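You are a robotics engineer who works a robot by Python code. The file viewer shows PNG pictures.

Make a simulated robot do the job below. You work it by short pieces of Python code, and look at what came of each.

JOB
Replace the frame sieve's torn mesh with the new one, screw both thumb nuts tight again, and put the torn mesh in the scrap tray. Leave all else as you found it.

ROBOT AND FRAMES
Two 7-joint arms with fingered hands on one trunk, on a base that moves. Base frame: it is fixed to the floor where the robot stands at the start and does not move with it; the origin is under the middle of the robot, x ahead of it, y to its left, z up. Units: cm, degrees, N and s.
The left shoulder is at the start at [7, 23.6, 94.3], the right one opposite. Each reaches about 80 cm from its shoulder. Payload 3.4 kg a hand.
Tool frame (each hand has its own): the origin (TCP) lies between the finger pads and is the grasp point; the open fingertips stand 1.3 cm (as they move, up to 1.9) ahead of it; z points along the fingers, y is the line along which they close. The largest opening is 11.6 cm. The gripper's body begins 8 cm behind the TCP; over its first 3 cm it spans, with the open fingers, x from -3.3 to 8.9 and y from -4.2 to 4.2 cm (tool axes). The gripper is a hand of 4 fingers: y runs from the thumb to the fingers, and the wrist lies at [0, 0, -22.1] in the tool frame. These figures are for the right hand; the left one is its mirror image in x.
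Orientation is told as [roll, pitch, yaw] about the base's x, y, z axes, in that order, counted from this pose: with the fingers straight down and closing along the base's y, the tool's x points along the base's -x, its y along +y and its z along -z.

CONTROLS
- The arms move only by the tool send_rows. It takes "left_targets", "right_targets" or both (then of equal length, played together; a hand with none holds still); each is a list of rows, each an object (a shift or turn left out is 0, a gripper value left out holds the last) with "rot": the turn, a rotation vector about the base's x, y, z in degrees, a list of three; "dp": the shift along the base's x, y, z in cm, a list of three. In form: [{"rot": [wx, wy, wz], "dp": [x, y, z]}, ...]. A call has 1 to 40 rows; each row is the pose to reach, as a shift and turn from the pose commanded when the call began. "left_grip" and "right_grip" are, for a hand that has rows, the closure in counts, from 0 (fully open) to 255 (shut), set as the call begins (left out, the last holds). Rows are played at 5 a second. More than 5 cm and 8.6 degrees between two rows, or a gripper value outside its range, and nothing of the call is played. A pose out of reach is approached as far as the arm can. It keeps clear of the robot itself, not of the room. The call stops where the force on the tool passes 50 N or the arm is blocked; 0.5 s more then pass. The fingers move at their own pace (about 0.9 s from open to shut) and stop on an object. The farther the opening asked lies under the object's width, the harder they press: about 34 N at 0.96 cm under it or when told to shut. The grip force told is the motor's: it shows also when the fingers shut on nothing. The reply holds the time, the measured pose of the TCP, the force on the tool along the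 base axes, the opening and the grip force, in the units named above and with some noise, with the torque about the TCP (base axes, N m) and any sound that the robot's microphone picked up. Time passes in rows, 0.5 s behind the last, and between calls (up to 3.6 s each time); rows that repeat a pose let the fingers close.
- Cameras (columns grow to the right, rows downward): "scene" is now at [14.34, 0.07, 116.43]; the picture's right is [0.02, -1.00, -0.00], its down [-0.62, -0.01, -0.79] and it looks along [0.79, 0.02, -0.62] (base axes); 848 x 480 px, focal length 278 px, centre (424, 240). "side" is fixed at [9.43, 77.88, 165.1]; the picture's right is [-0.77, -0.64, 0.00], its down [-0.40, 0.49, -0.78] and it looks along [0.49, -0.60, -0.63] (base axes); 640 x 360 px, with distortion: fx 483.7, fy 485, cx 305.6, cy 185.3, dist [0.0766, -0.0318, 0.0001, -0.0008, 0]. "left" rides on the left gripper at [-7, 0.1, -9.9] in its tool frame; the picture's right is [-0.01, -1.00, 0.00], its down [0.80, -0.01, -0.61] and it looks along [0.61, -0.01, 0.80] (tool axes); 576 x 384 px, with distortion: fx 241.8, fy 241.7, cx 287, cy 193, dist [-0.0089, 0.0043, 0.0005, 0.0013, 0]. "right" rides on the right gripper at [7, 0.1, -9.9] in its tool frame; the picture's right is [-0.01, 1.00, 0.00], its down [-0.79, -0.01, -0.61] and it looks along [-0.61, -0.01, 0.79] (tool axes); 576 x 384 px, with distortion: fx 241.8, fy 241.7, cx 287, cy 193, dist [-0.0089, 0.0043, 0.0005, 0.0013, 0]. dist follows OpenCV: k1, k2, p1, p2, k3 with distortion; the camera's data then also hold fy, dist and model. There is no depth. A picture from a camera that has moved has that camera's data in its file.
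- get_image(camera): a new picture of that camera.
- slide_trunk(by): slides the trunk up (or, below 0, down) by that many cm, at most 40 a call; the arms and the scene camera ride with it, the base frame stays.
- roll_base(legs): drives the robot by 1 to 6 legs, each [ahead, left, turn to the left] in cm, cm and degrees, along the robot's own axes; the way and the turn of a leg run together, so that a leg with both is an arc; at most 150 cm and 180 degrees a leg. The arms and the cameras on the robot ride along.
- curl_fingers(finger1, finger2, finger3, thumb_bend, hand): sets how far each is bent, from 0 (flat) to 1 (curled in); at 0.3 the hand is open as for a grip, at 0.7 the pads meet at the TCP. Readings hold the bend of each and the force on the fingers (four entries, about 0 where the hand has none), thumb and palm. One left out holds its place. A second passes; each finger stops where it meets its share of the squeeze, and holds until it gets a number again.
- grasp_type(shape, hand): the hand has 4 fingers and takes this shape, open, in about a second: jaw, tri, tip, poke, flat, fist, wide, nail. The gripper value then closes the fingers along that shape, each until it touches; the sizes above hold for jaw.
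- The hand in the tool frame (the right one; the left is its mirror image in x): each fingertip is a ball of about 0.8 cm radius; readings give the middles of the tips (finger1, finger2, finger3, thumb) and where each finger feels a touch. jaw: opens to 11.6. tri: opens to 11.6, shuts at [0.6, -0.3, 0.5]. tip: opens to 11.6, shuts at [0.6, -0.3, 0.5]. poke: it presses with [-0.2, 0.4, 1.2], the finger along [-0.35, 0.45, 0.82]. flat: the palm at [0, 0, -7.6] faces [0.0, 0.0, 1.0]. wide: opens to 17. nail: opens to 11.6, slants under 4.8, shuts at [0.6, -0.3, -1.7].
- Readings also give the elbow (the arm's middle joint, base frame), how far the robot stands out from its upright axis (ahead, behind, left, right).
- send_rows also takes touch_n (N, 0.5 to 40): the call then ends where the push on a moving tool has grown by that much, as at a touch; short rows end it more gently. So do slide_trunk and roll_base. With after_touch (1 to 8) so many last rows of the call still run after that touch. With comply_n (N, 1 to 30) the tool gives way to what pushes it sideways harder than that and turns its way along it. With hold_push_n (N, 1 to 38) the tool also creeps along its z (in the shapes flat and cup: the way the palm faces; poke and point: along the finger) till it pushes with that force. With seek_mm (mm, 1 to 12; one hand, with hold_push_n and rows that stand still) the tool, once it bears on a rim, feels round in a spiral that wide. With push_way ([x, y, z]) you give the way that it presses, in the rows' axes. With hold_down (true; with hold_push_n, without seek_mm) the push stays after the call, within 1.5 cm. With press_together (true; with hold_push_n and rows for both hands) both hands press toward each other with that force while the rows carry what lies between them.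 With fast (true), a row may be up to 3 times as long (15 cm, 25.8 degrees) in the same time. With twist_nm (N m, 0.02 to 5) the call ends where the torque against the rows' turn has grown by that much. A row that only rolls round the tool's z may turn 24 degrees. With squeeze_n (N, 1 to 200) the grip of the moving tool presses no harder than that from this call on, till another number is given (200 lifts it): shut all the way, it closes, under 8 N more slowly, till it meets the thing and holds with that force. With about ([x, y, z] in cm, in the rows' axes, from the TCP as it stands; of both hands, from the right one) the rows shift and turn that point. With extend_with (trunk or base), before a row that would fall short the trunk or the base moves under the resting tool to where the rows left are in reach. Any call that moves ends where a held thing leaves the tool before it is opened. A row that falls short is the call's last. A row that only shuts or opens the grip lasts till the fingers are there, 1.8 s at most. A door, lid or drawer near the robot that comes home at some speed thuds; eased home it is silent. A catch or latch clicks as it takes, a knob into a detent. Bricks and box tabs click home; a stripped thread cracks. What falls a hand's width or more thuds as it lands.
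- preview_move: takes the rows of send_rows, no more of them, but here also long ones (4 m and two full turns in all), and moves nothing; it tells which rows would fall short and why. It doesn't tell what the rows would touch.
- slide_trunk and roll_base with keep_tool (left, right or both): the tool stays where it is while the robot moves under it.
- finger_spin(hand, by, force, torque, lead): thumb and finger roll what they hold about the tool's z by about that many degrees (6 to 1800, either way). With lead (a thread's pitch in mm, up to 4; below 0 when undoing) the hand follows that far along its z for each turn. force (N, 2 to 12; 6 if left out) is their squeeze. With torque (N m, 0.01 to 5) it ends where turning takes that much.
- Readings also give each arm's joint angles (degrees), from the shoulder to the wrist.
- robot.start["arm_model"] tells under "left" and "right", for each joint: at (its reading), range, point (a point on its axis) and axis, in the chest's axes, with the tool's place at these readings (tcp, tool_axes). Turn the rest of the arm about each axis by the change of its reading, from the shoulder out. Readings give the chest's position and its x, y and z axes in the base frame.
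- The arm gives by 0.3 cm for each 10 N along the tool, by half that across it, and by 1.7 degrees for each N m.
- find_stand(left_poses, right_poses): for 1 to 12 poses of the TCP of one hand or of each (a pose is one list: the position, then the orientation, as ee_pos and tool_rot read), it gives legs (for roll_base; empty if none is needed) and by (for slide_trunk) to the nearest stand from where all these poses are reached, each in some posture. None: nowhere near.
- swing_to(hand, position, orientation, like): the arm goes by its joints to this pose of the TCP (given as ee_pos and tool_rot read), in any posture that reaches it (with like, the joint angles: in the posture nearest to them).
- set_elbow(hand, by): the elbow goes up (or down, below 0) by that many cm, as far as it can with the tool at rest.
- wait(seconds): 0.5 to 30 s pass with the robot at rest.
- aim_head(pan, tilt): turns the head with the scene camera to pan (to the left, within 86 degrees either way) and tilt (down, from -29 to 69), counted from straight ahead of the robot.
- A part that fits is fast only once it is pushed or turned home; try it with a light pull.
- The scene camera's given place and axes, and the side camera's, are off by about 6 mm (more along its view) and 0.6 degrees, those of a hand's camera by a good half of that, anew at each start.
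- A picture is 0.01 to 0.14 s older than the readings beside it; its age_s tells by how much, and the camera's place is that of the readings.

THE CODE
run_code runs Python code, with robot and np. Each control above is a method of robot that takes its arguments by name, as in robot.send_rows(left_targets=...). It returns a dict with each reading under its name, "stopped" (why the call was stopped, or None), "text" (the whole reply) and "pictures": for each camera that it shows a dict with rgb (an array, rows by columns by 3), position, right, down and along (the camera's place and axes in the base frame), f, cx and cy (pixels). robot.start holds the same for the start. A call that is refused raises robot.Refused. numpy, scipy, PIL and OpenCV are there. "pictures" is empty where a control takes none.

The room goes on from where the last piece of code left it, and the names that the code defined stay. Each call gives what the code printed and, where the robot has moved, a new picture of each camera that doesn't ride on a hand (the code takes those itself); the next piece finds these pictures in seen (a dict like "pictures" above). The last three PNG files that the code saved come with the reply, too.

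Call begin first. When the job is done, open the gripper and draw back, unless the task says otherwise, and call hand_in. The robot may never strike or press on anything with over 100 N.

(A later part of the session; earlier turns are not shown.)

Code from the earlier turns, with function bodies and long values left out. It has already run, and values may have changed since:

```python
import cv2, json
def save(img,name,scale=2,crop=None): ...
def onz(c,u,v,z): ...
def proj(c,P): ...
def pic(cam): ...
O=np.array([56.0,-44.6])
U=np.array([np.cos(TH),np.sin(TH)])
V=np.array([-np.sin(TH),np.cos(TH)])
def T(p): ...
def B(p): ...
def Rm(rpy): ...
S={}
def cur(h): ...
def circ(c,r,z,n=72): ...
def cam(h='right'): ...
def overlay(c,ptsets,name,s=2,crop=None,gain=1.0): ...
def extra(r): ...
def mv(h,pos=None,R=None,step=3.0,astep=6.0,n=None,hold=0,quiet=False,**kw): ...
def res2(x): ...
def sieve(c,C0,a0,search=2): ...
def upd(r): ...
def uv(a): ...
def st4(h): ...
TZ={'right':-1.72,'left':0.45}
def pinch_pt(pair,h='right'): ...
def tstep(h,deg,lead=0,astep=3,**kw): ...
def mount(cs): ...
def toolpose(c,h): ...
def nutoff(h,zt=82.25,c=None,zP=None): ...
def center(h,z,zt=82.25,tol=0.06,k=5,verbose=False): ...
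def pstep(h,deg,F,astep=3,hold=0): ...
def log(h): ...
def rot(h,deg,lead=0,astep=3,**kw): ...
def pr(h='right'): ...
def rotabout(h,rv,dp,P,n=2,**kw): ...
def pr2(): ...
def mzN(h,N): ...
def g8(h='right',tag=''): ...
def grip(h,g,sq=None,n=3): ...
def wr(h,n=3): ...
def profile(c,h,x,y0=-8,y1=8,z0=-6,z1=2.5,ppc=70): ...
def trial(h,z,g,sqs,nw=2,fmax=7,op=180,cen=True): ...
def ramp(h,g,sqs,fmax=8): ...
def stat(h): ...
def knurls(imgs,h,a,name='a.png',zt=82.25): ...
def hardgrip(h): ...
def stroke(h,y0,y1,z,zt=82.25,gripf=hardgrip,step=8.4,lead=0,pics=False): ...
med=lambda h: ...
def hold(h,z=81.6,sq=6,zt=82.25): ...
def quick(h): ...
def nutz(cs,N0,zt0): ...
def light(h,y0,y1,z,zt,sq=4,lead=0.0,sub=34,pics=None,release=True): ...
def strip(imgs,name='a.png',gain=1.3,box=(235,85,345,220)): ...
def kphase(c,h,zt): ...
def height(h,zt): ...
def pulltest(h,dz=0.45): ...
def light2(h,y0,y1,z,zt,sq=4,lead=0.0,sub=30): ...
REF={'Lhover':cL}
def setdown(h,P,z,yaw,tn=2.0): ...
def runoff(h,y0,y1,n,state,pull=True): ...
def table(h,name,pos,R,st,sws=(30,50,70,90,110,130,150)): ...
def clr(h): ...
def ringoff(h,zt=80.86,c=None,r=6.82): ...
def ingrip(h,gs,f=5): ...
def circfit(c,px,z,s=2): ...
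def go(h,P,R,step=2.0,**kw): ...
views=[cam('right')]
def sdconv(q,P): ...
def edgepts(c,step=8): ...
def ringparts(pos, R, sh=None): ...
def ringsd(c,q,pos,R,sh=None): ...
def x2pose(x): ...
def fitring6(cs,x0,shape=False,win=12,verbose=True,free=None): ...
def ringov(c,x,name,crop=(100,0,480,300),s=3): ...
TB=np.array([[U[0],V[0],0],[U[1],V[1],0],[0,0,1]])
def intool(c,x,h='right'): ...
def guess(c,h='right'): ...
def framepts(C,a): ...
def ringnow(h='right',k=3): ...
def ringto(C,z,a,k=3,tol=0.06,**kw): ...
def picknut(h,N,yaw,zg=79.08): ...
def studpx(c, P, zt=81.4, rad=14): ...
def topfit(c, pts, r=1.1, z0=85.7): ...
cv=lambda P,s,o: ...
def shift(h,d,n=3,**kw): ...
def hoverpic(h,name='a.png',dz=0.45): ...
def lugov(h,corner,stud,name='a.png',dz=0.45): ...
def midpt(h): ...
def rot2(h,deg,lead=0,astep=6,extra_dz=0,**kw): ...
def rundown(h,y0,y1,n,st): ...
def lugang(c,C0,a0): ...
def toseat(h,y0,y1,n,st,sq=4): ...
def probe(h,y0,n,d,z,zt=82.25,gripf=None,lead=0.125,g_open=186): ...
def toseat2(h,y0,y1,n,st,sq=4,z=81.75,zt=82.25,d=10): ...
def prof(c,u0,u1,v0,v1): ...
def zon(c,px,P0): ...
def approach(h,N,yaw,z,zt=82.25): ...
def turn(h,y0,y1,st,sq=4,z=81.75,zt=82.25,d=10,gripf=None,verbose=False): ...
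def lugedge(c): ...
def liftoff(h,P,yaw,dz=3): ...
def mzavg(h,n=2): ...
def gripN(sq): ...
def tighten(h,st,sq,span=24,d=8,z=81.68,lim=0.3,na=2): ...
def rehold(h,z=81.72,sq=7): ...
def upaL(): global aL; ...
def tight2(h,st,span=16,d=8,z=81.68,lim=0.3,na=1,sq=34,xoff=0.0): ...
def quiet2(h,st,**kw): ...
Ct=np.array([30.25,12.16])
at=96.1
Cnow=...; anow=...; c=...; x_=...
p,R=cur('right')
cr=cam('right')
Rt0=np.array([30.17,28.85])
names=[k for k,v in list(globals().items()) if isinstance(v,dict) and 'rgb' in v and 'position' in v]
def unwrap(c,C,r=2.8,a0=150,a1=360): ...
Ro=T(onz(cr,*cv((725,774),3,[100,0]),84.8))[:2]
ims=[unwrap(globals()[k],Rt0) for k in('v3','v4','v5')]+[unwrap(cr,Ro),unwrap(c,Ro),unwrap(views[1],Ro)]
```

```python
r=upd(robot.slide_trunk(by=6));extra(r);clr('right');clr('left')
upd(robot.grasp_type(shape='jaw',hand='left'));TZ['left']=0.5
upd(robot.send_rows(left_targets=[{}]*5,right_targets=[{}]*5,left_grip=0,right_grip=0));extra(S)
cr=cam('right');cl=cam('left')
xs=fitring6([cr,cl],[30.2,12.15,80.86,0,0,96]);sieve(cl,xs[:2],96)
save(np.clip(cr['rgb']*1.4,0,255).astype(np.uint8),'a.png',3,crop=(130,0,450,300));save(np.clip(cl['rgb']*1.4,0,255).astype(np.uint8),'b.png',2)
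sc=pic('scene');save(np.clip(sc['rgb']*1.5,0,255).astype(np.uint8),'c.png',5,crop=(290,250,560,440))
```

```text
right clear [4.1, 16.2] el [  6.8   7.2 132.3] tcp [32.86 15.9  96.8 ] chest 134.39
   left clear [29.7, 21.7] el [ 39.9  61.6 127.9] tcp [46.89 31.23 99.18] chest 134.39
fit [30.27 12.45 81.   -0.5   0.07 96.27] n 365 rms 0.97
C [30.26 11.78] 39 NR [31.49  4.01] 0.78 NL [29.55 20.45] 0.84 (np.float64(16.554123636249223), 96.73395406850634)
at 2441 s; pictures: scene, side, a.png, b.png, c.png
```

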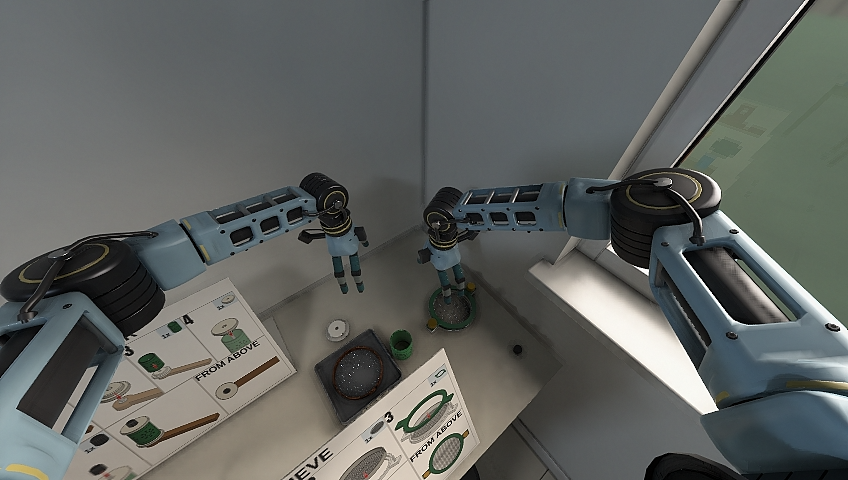

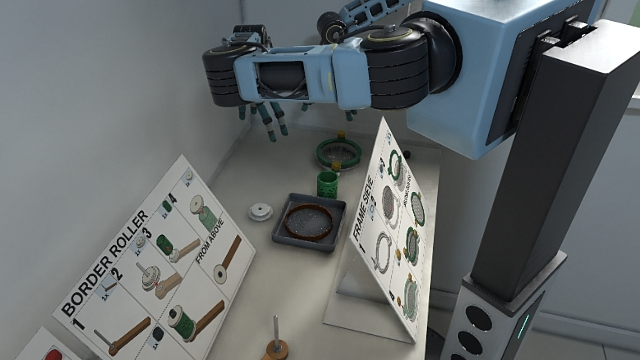

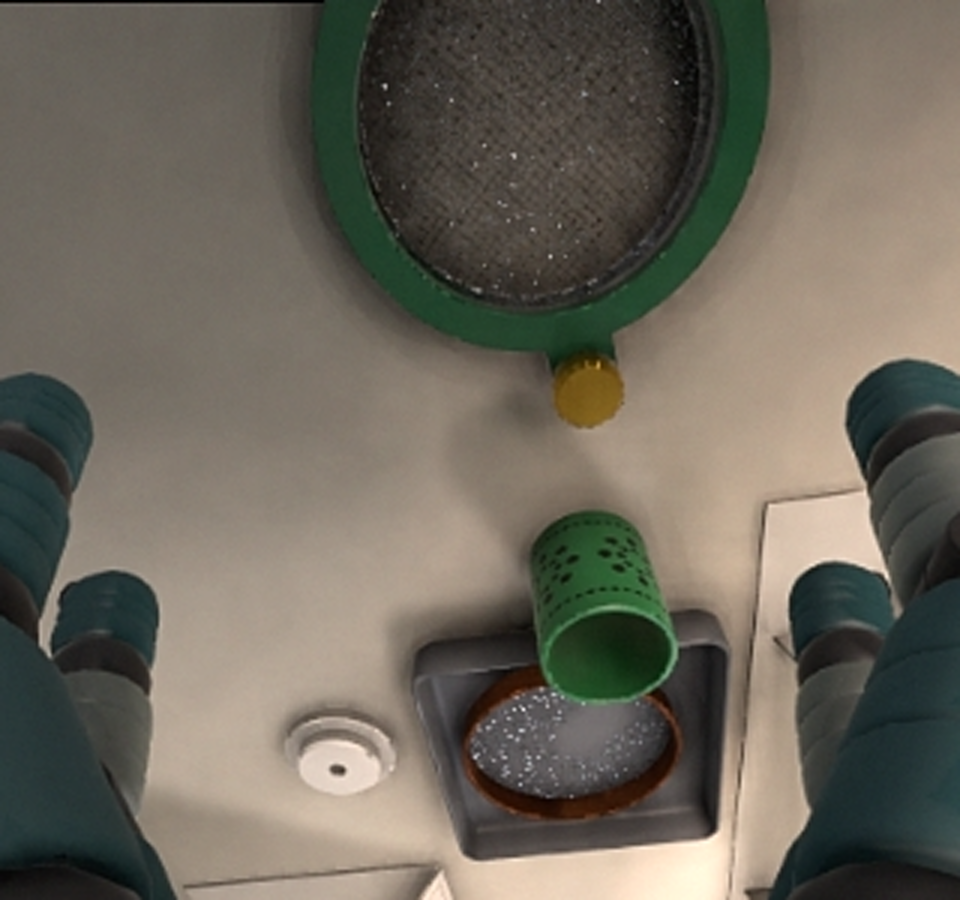

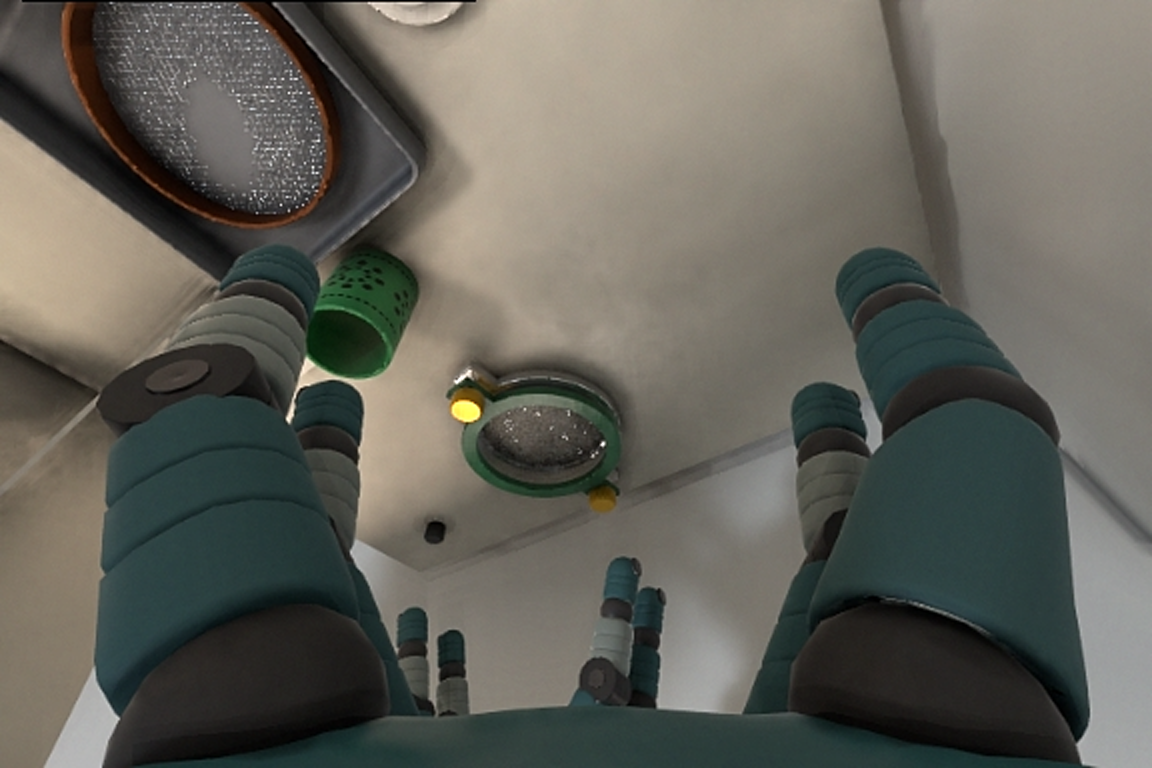

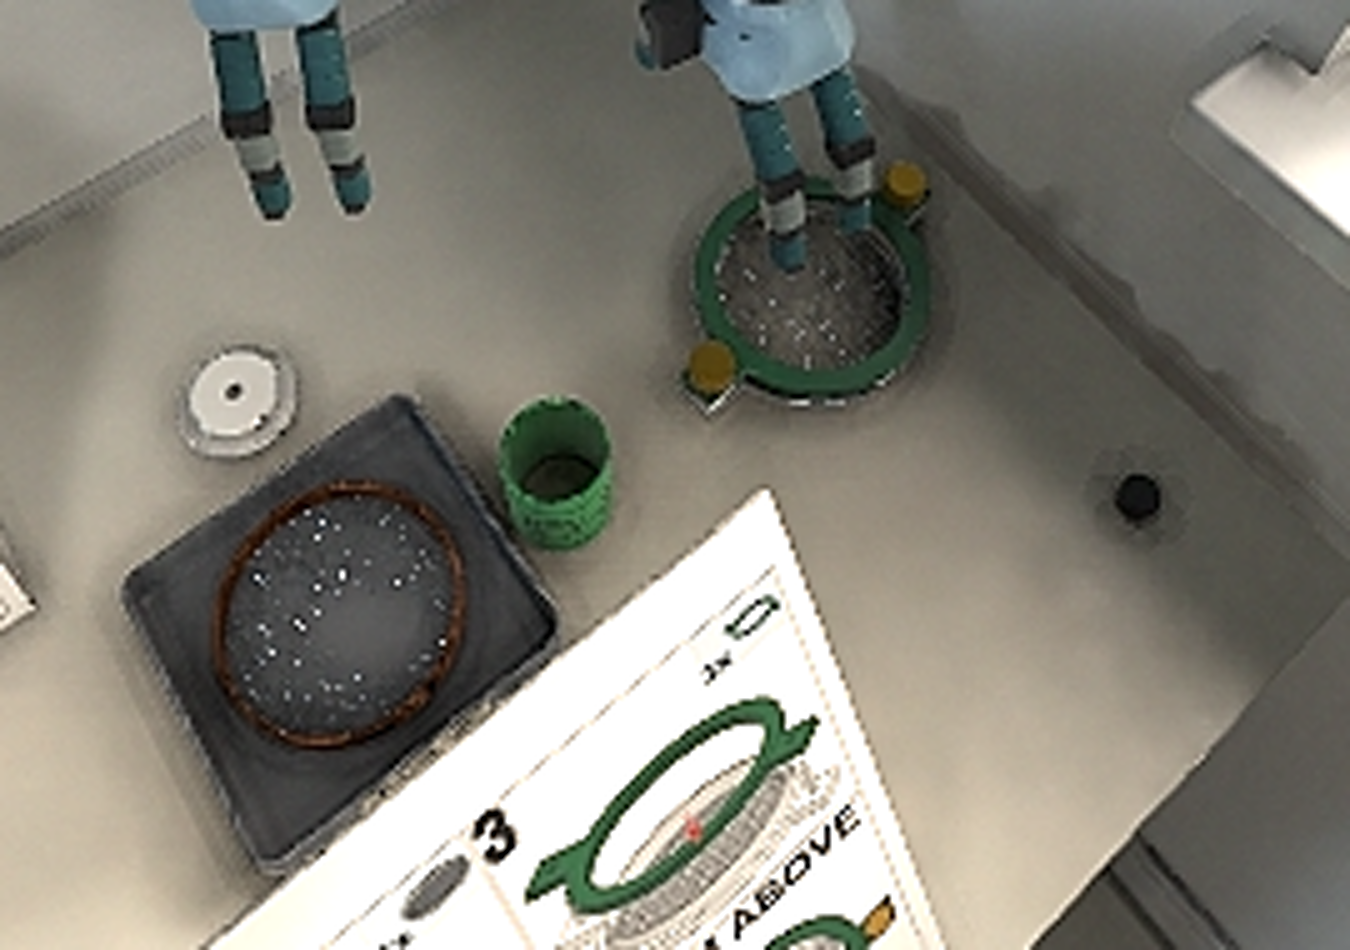

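```python
r=upd(robot.slide_trunk(by=6,touch_n=10));extra(r);clr('right');clr('left')
upd(robot.wait(seconds=2));extra(S);print(S['right_mean force'],S['left_mean force'],S['right_width'],S['left_width'])
s0=robot.start['pictures']['side']['rgb'];s1=pic('side')['rgb']
save(np.clip(np.vstack([s0[90:360,0:480],s1[90:360,0:480]])*1.25,0,255).astype(np.uint8),'a.png',2.5)
save(np.clip(np.hstack([s0[120:200,300:380],s1[120:200,300:380]])*1.4,0,255).astype(np.uint8),'b.png',10)
```

```text
right clear [4.1, 17.5] el [  6.7   7.1 138.1] tcp [ 32.91  16.01 102.85] chest 139.97
   left clear [29.6, 27.1] el [ 39.9  61.6 133.6] tcp [ 46.9   31.31 105.25] chest 139.97
[0.23, -0.04, 0.01] [-0.01, -0.08, -0.11] 11.56 11.53
at 2447 s; pictures: scene, side, a.png, b.png
```

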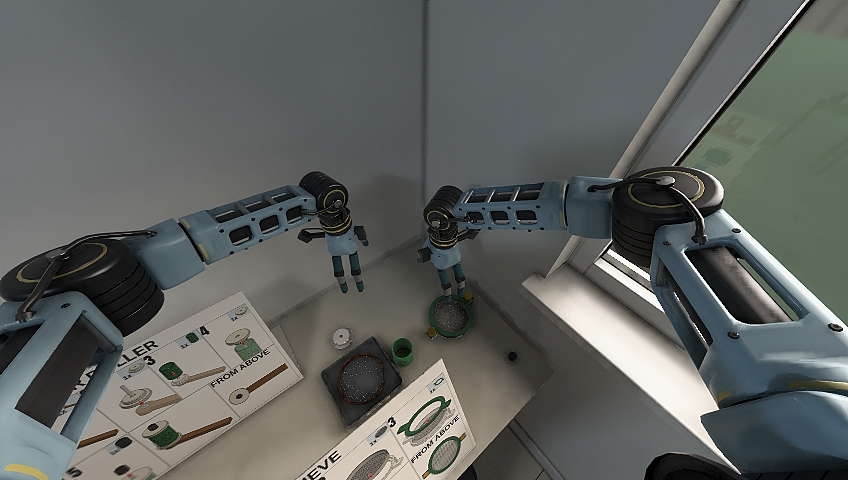

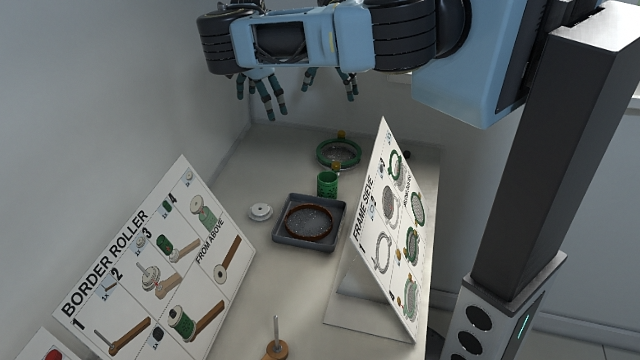

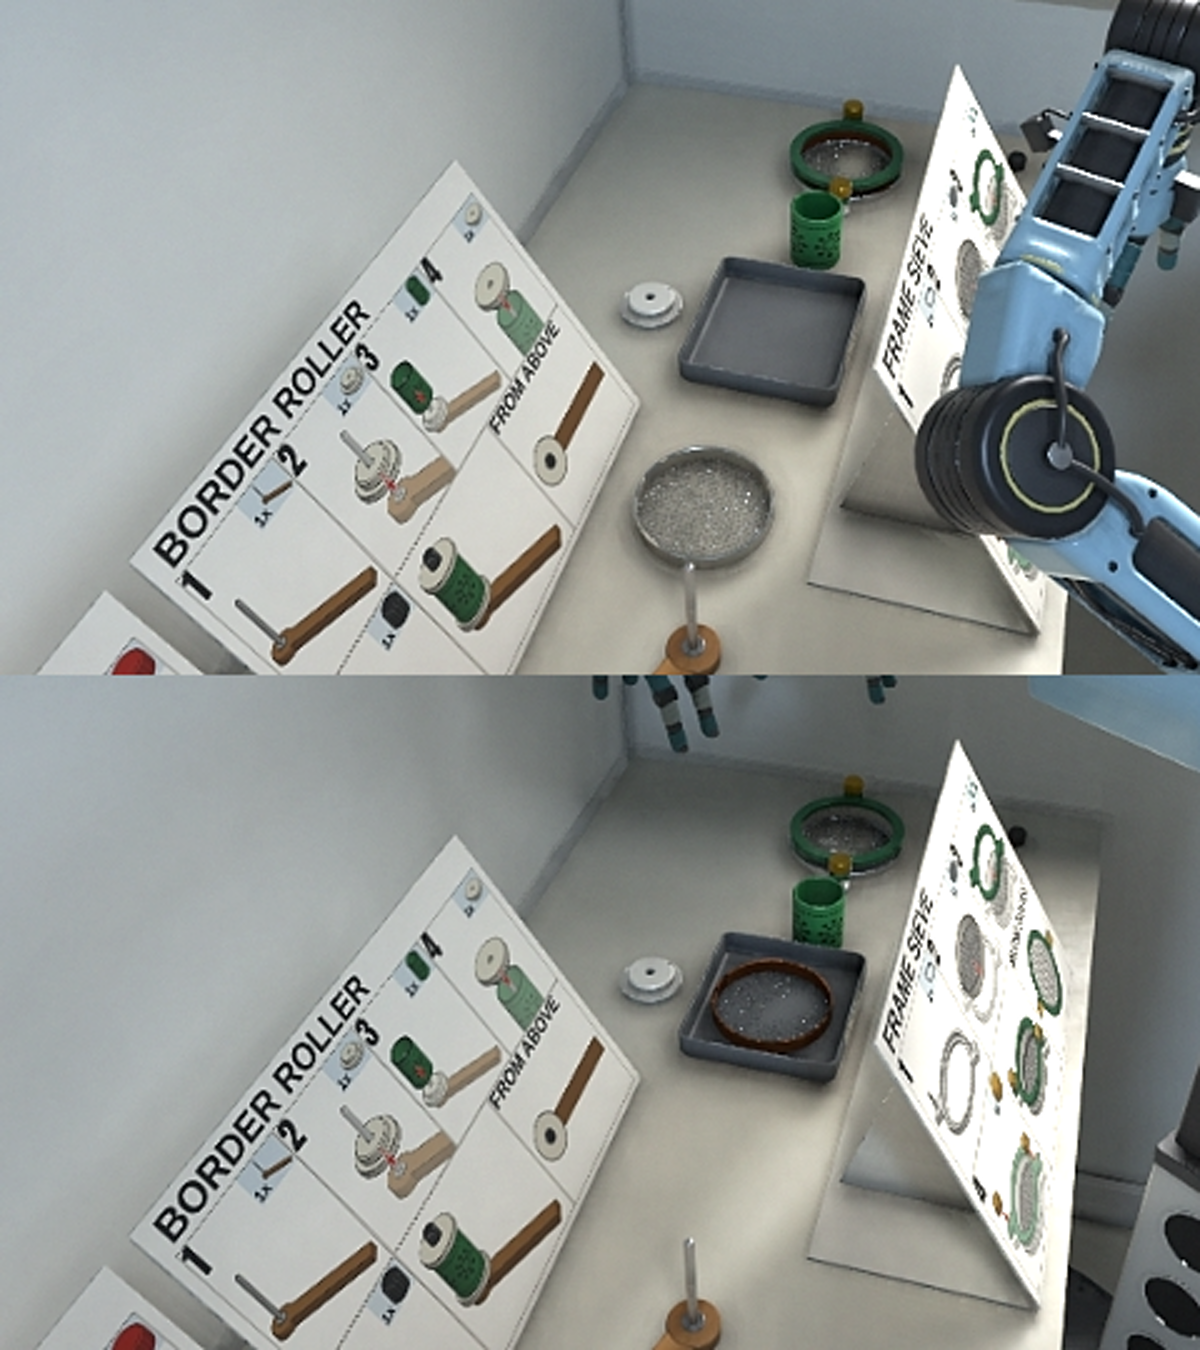

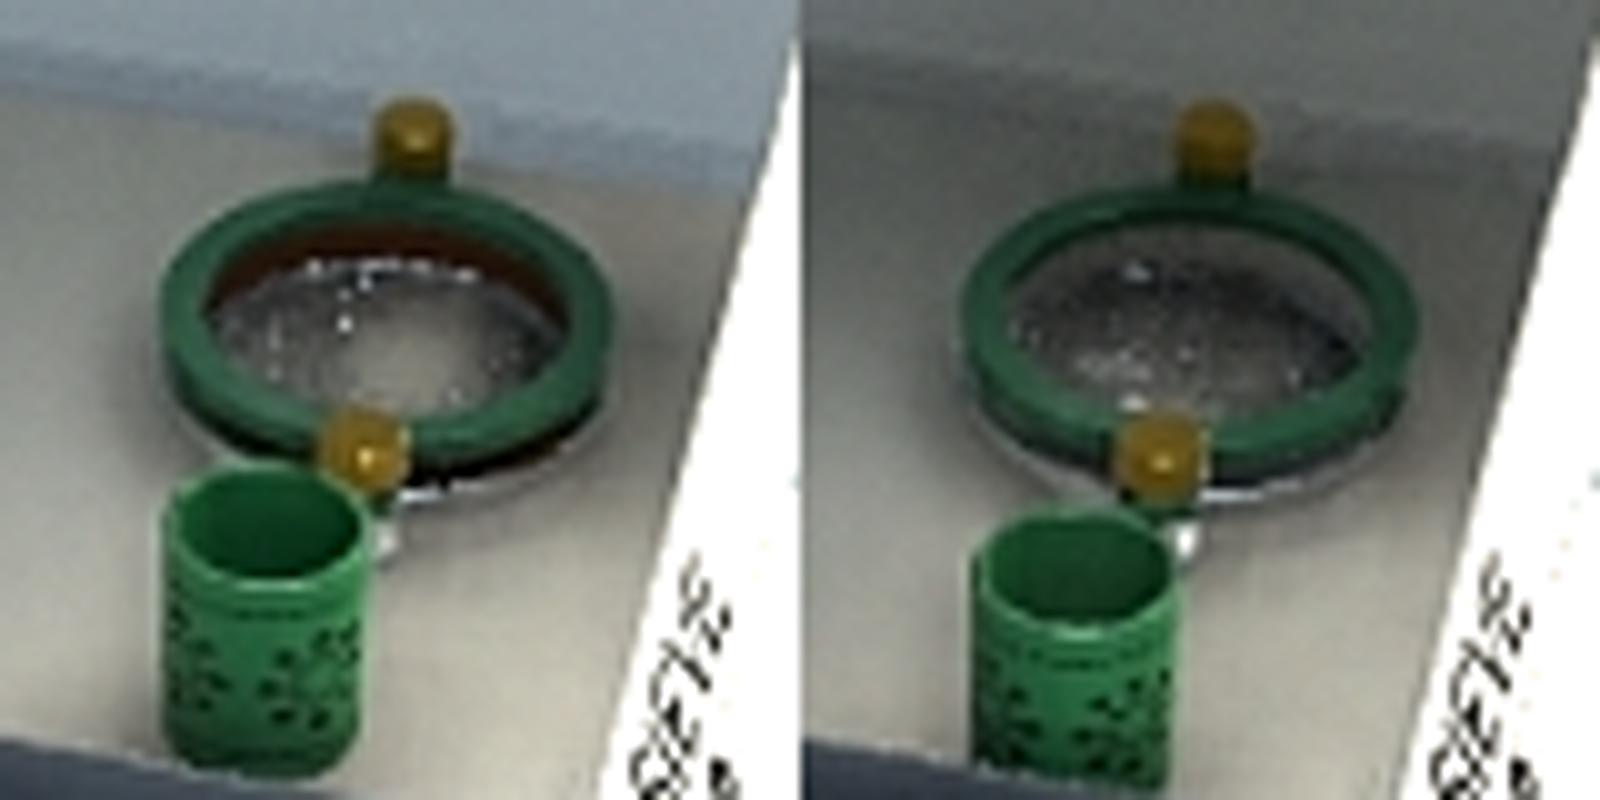

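Request:
hand_in()

```text
Handed in.
```

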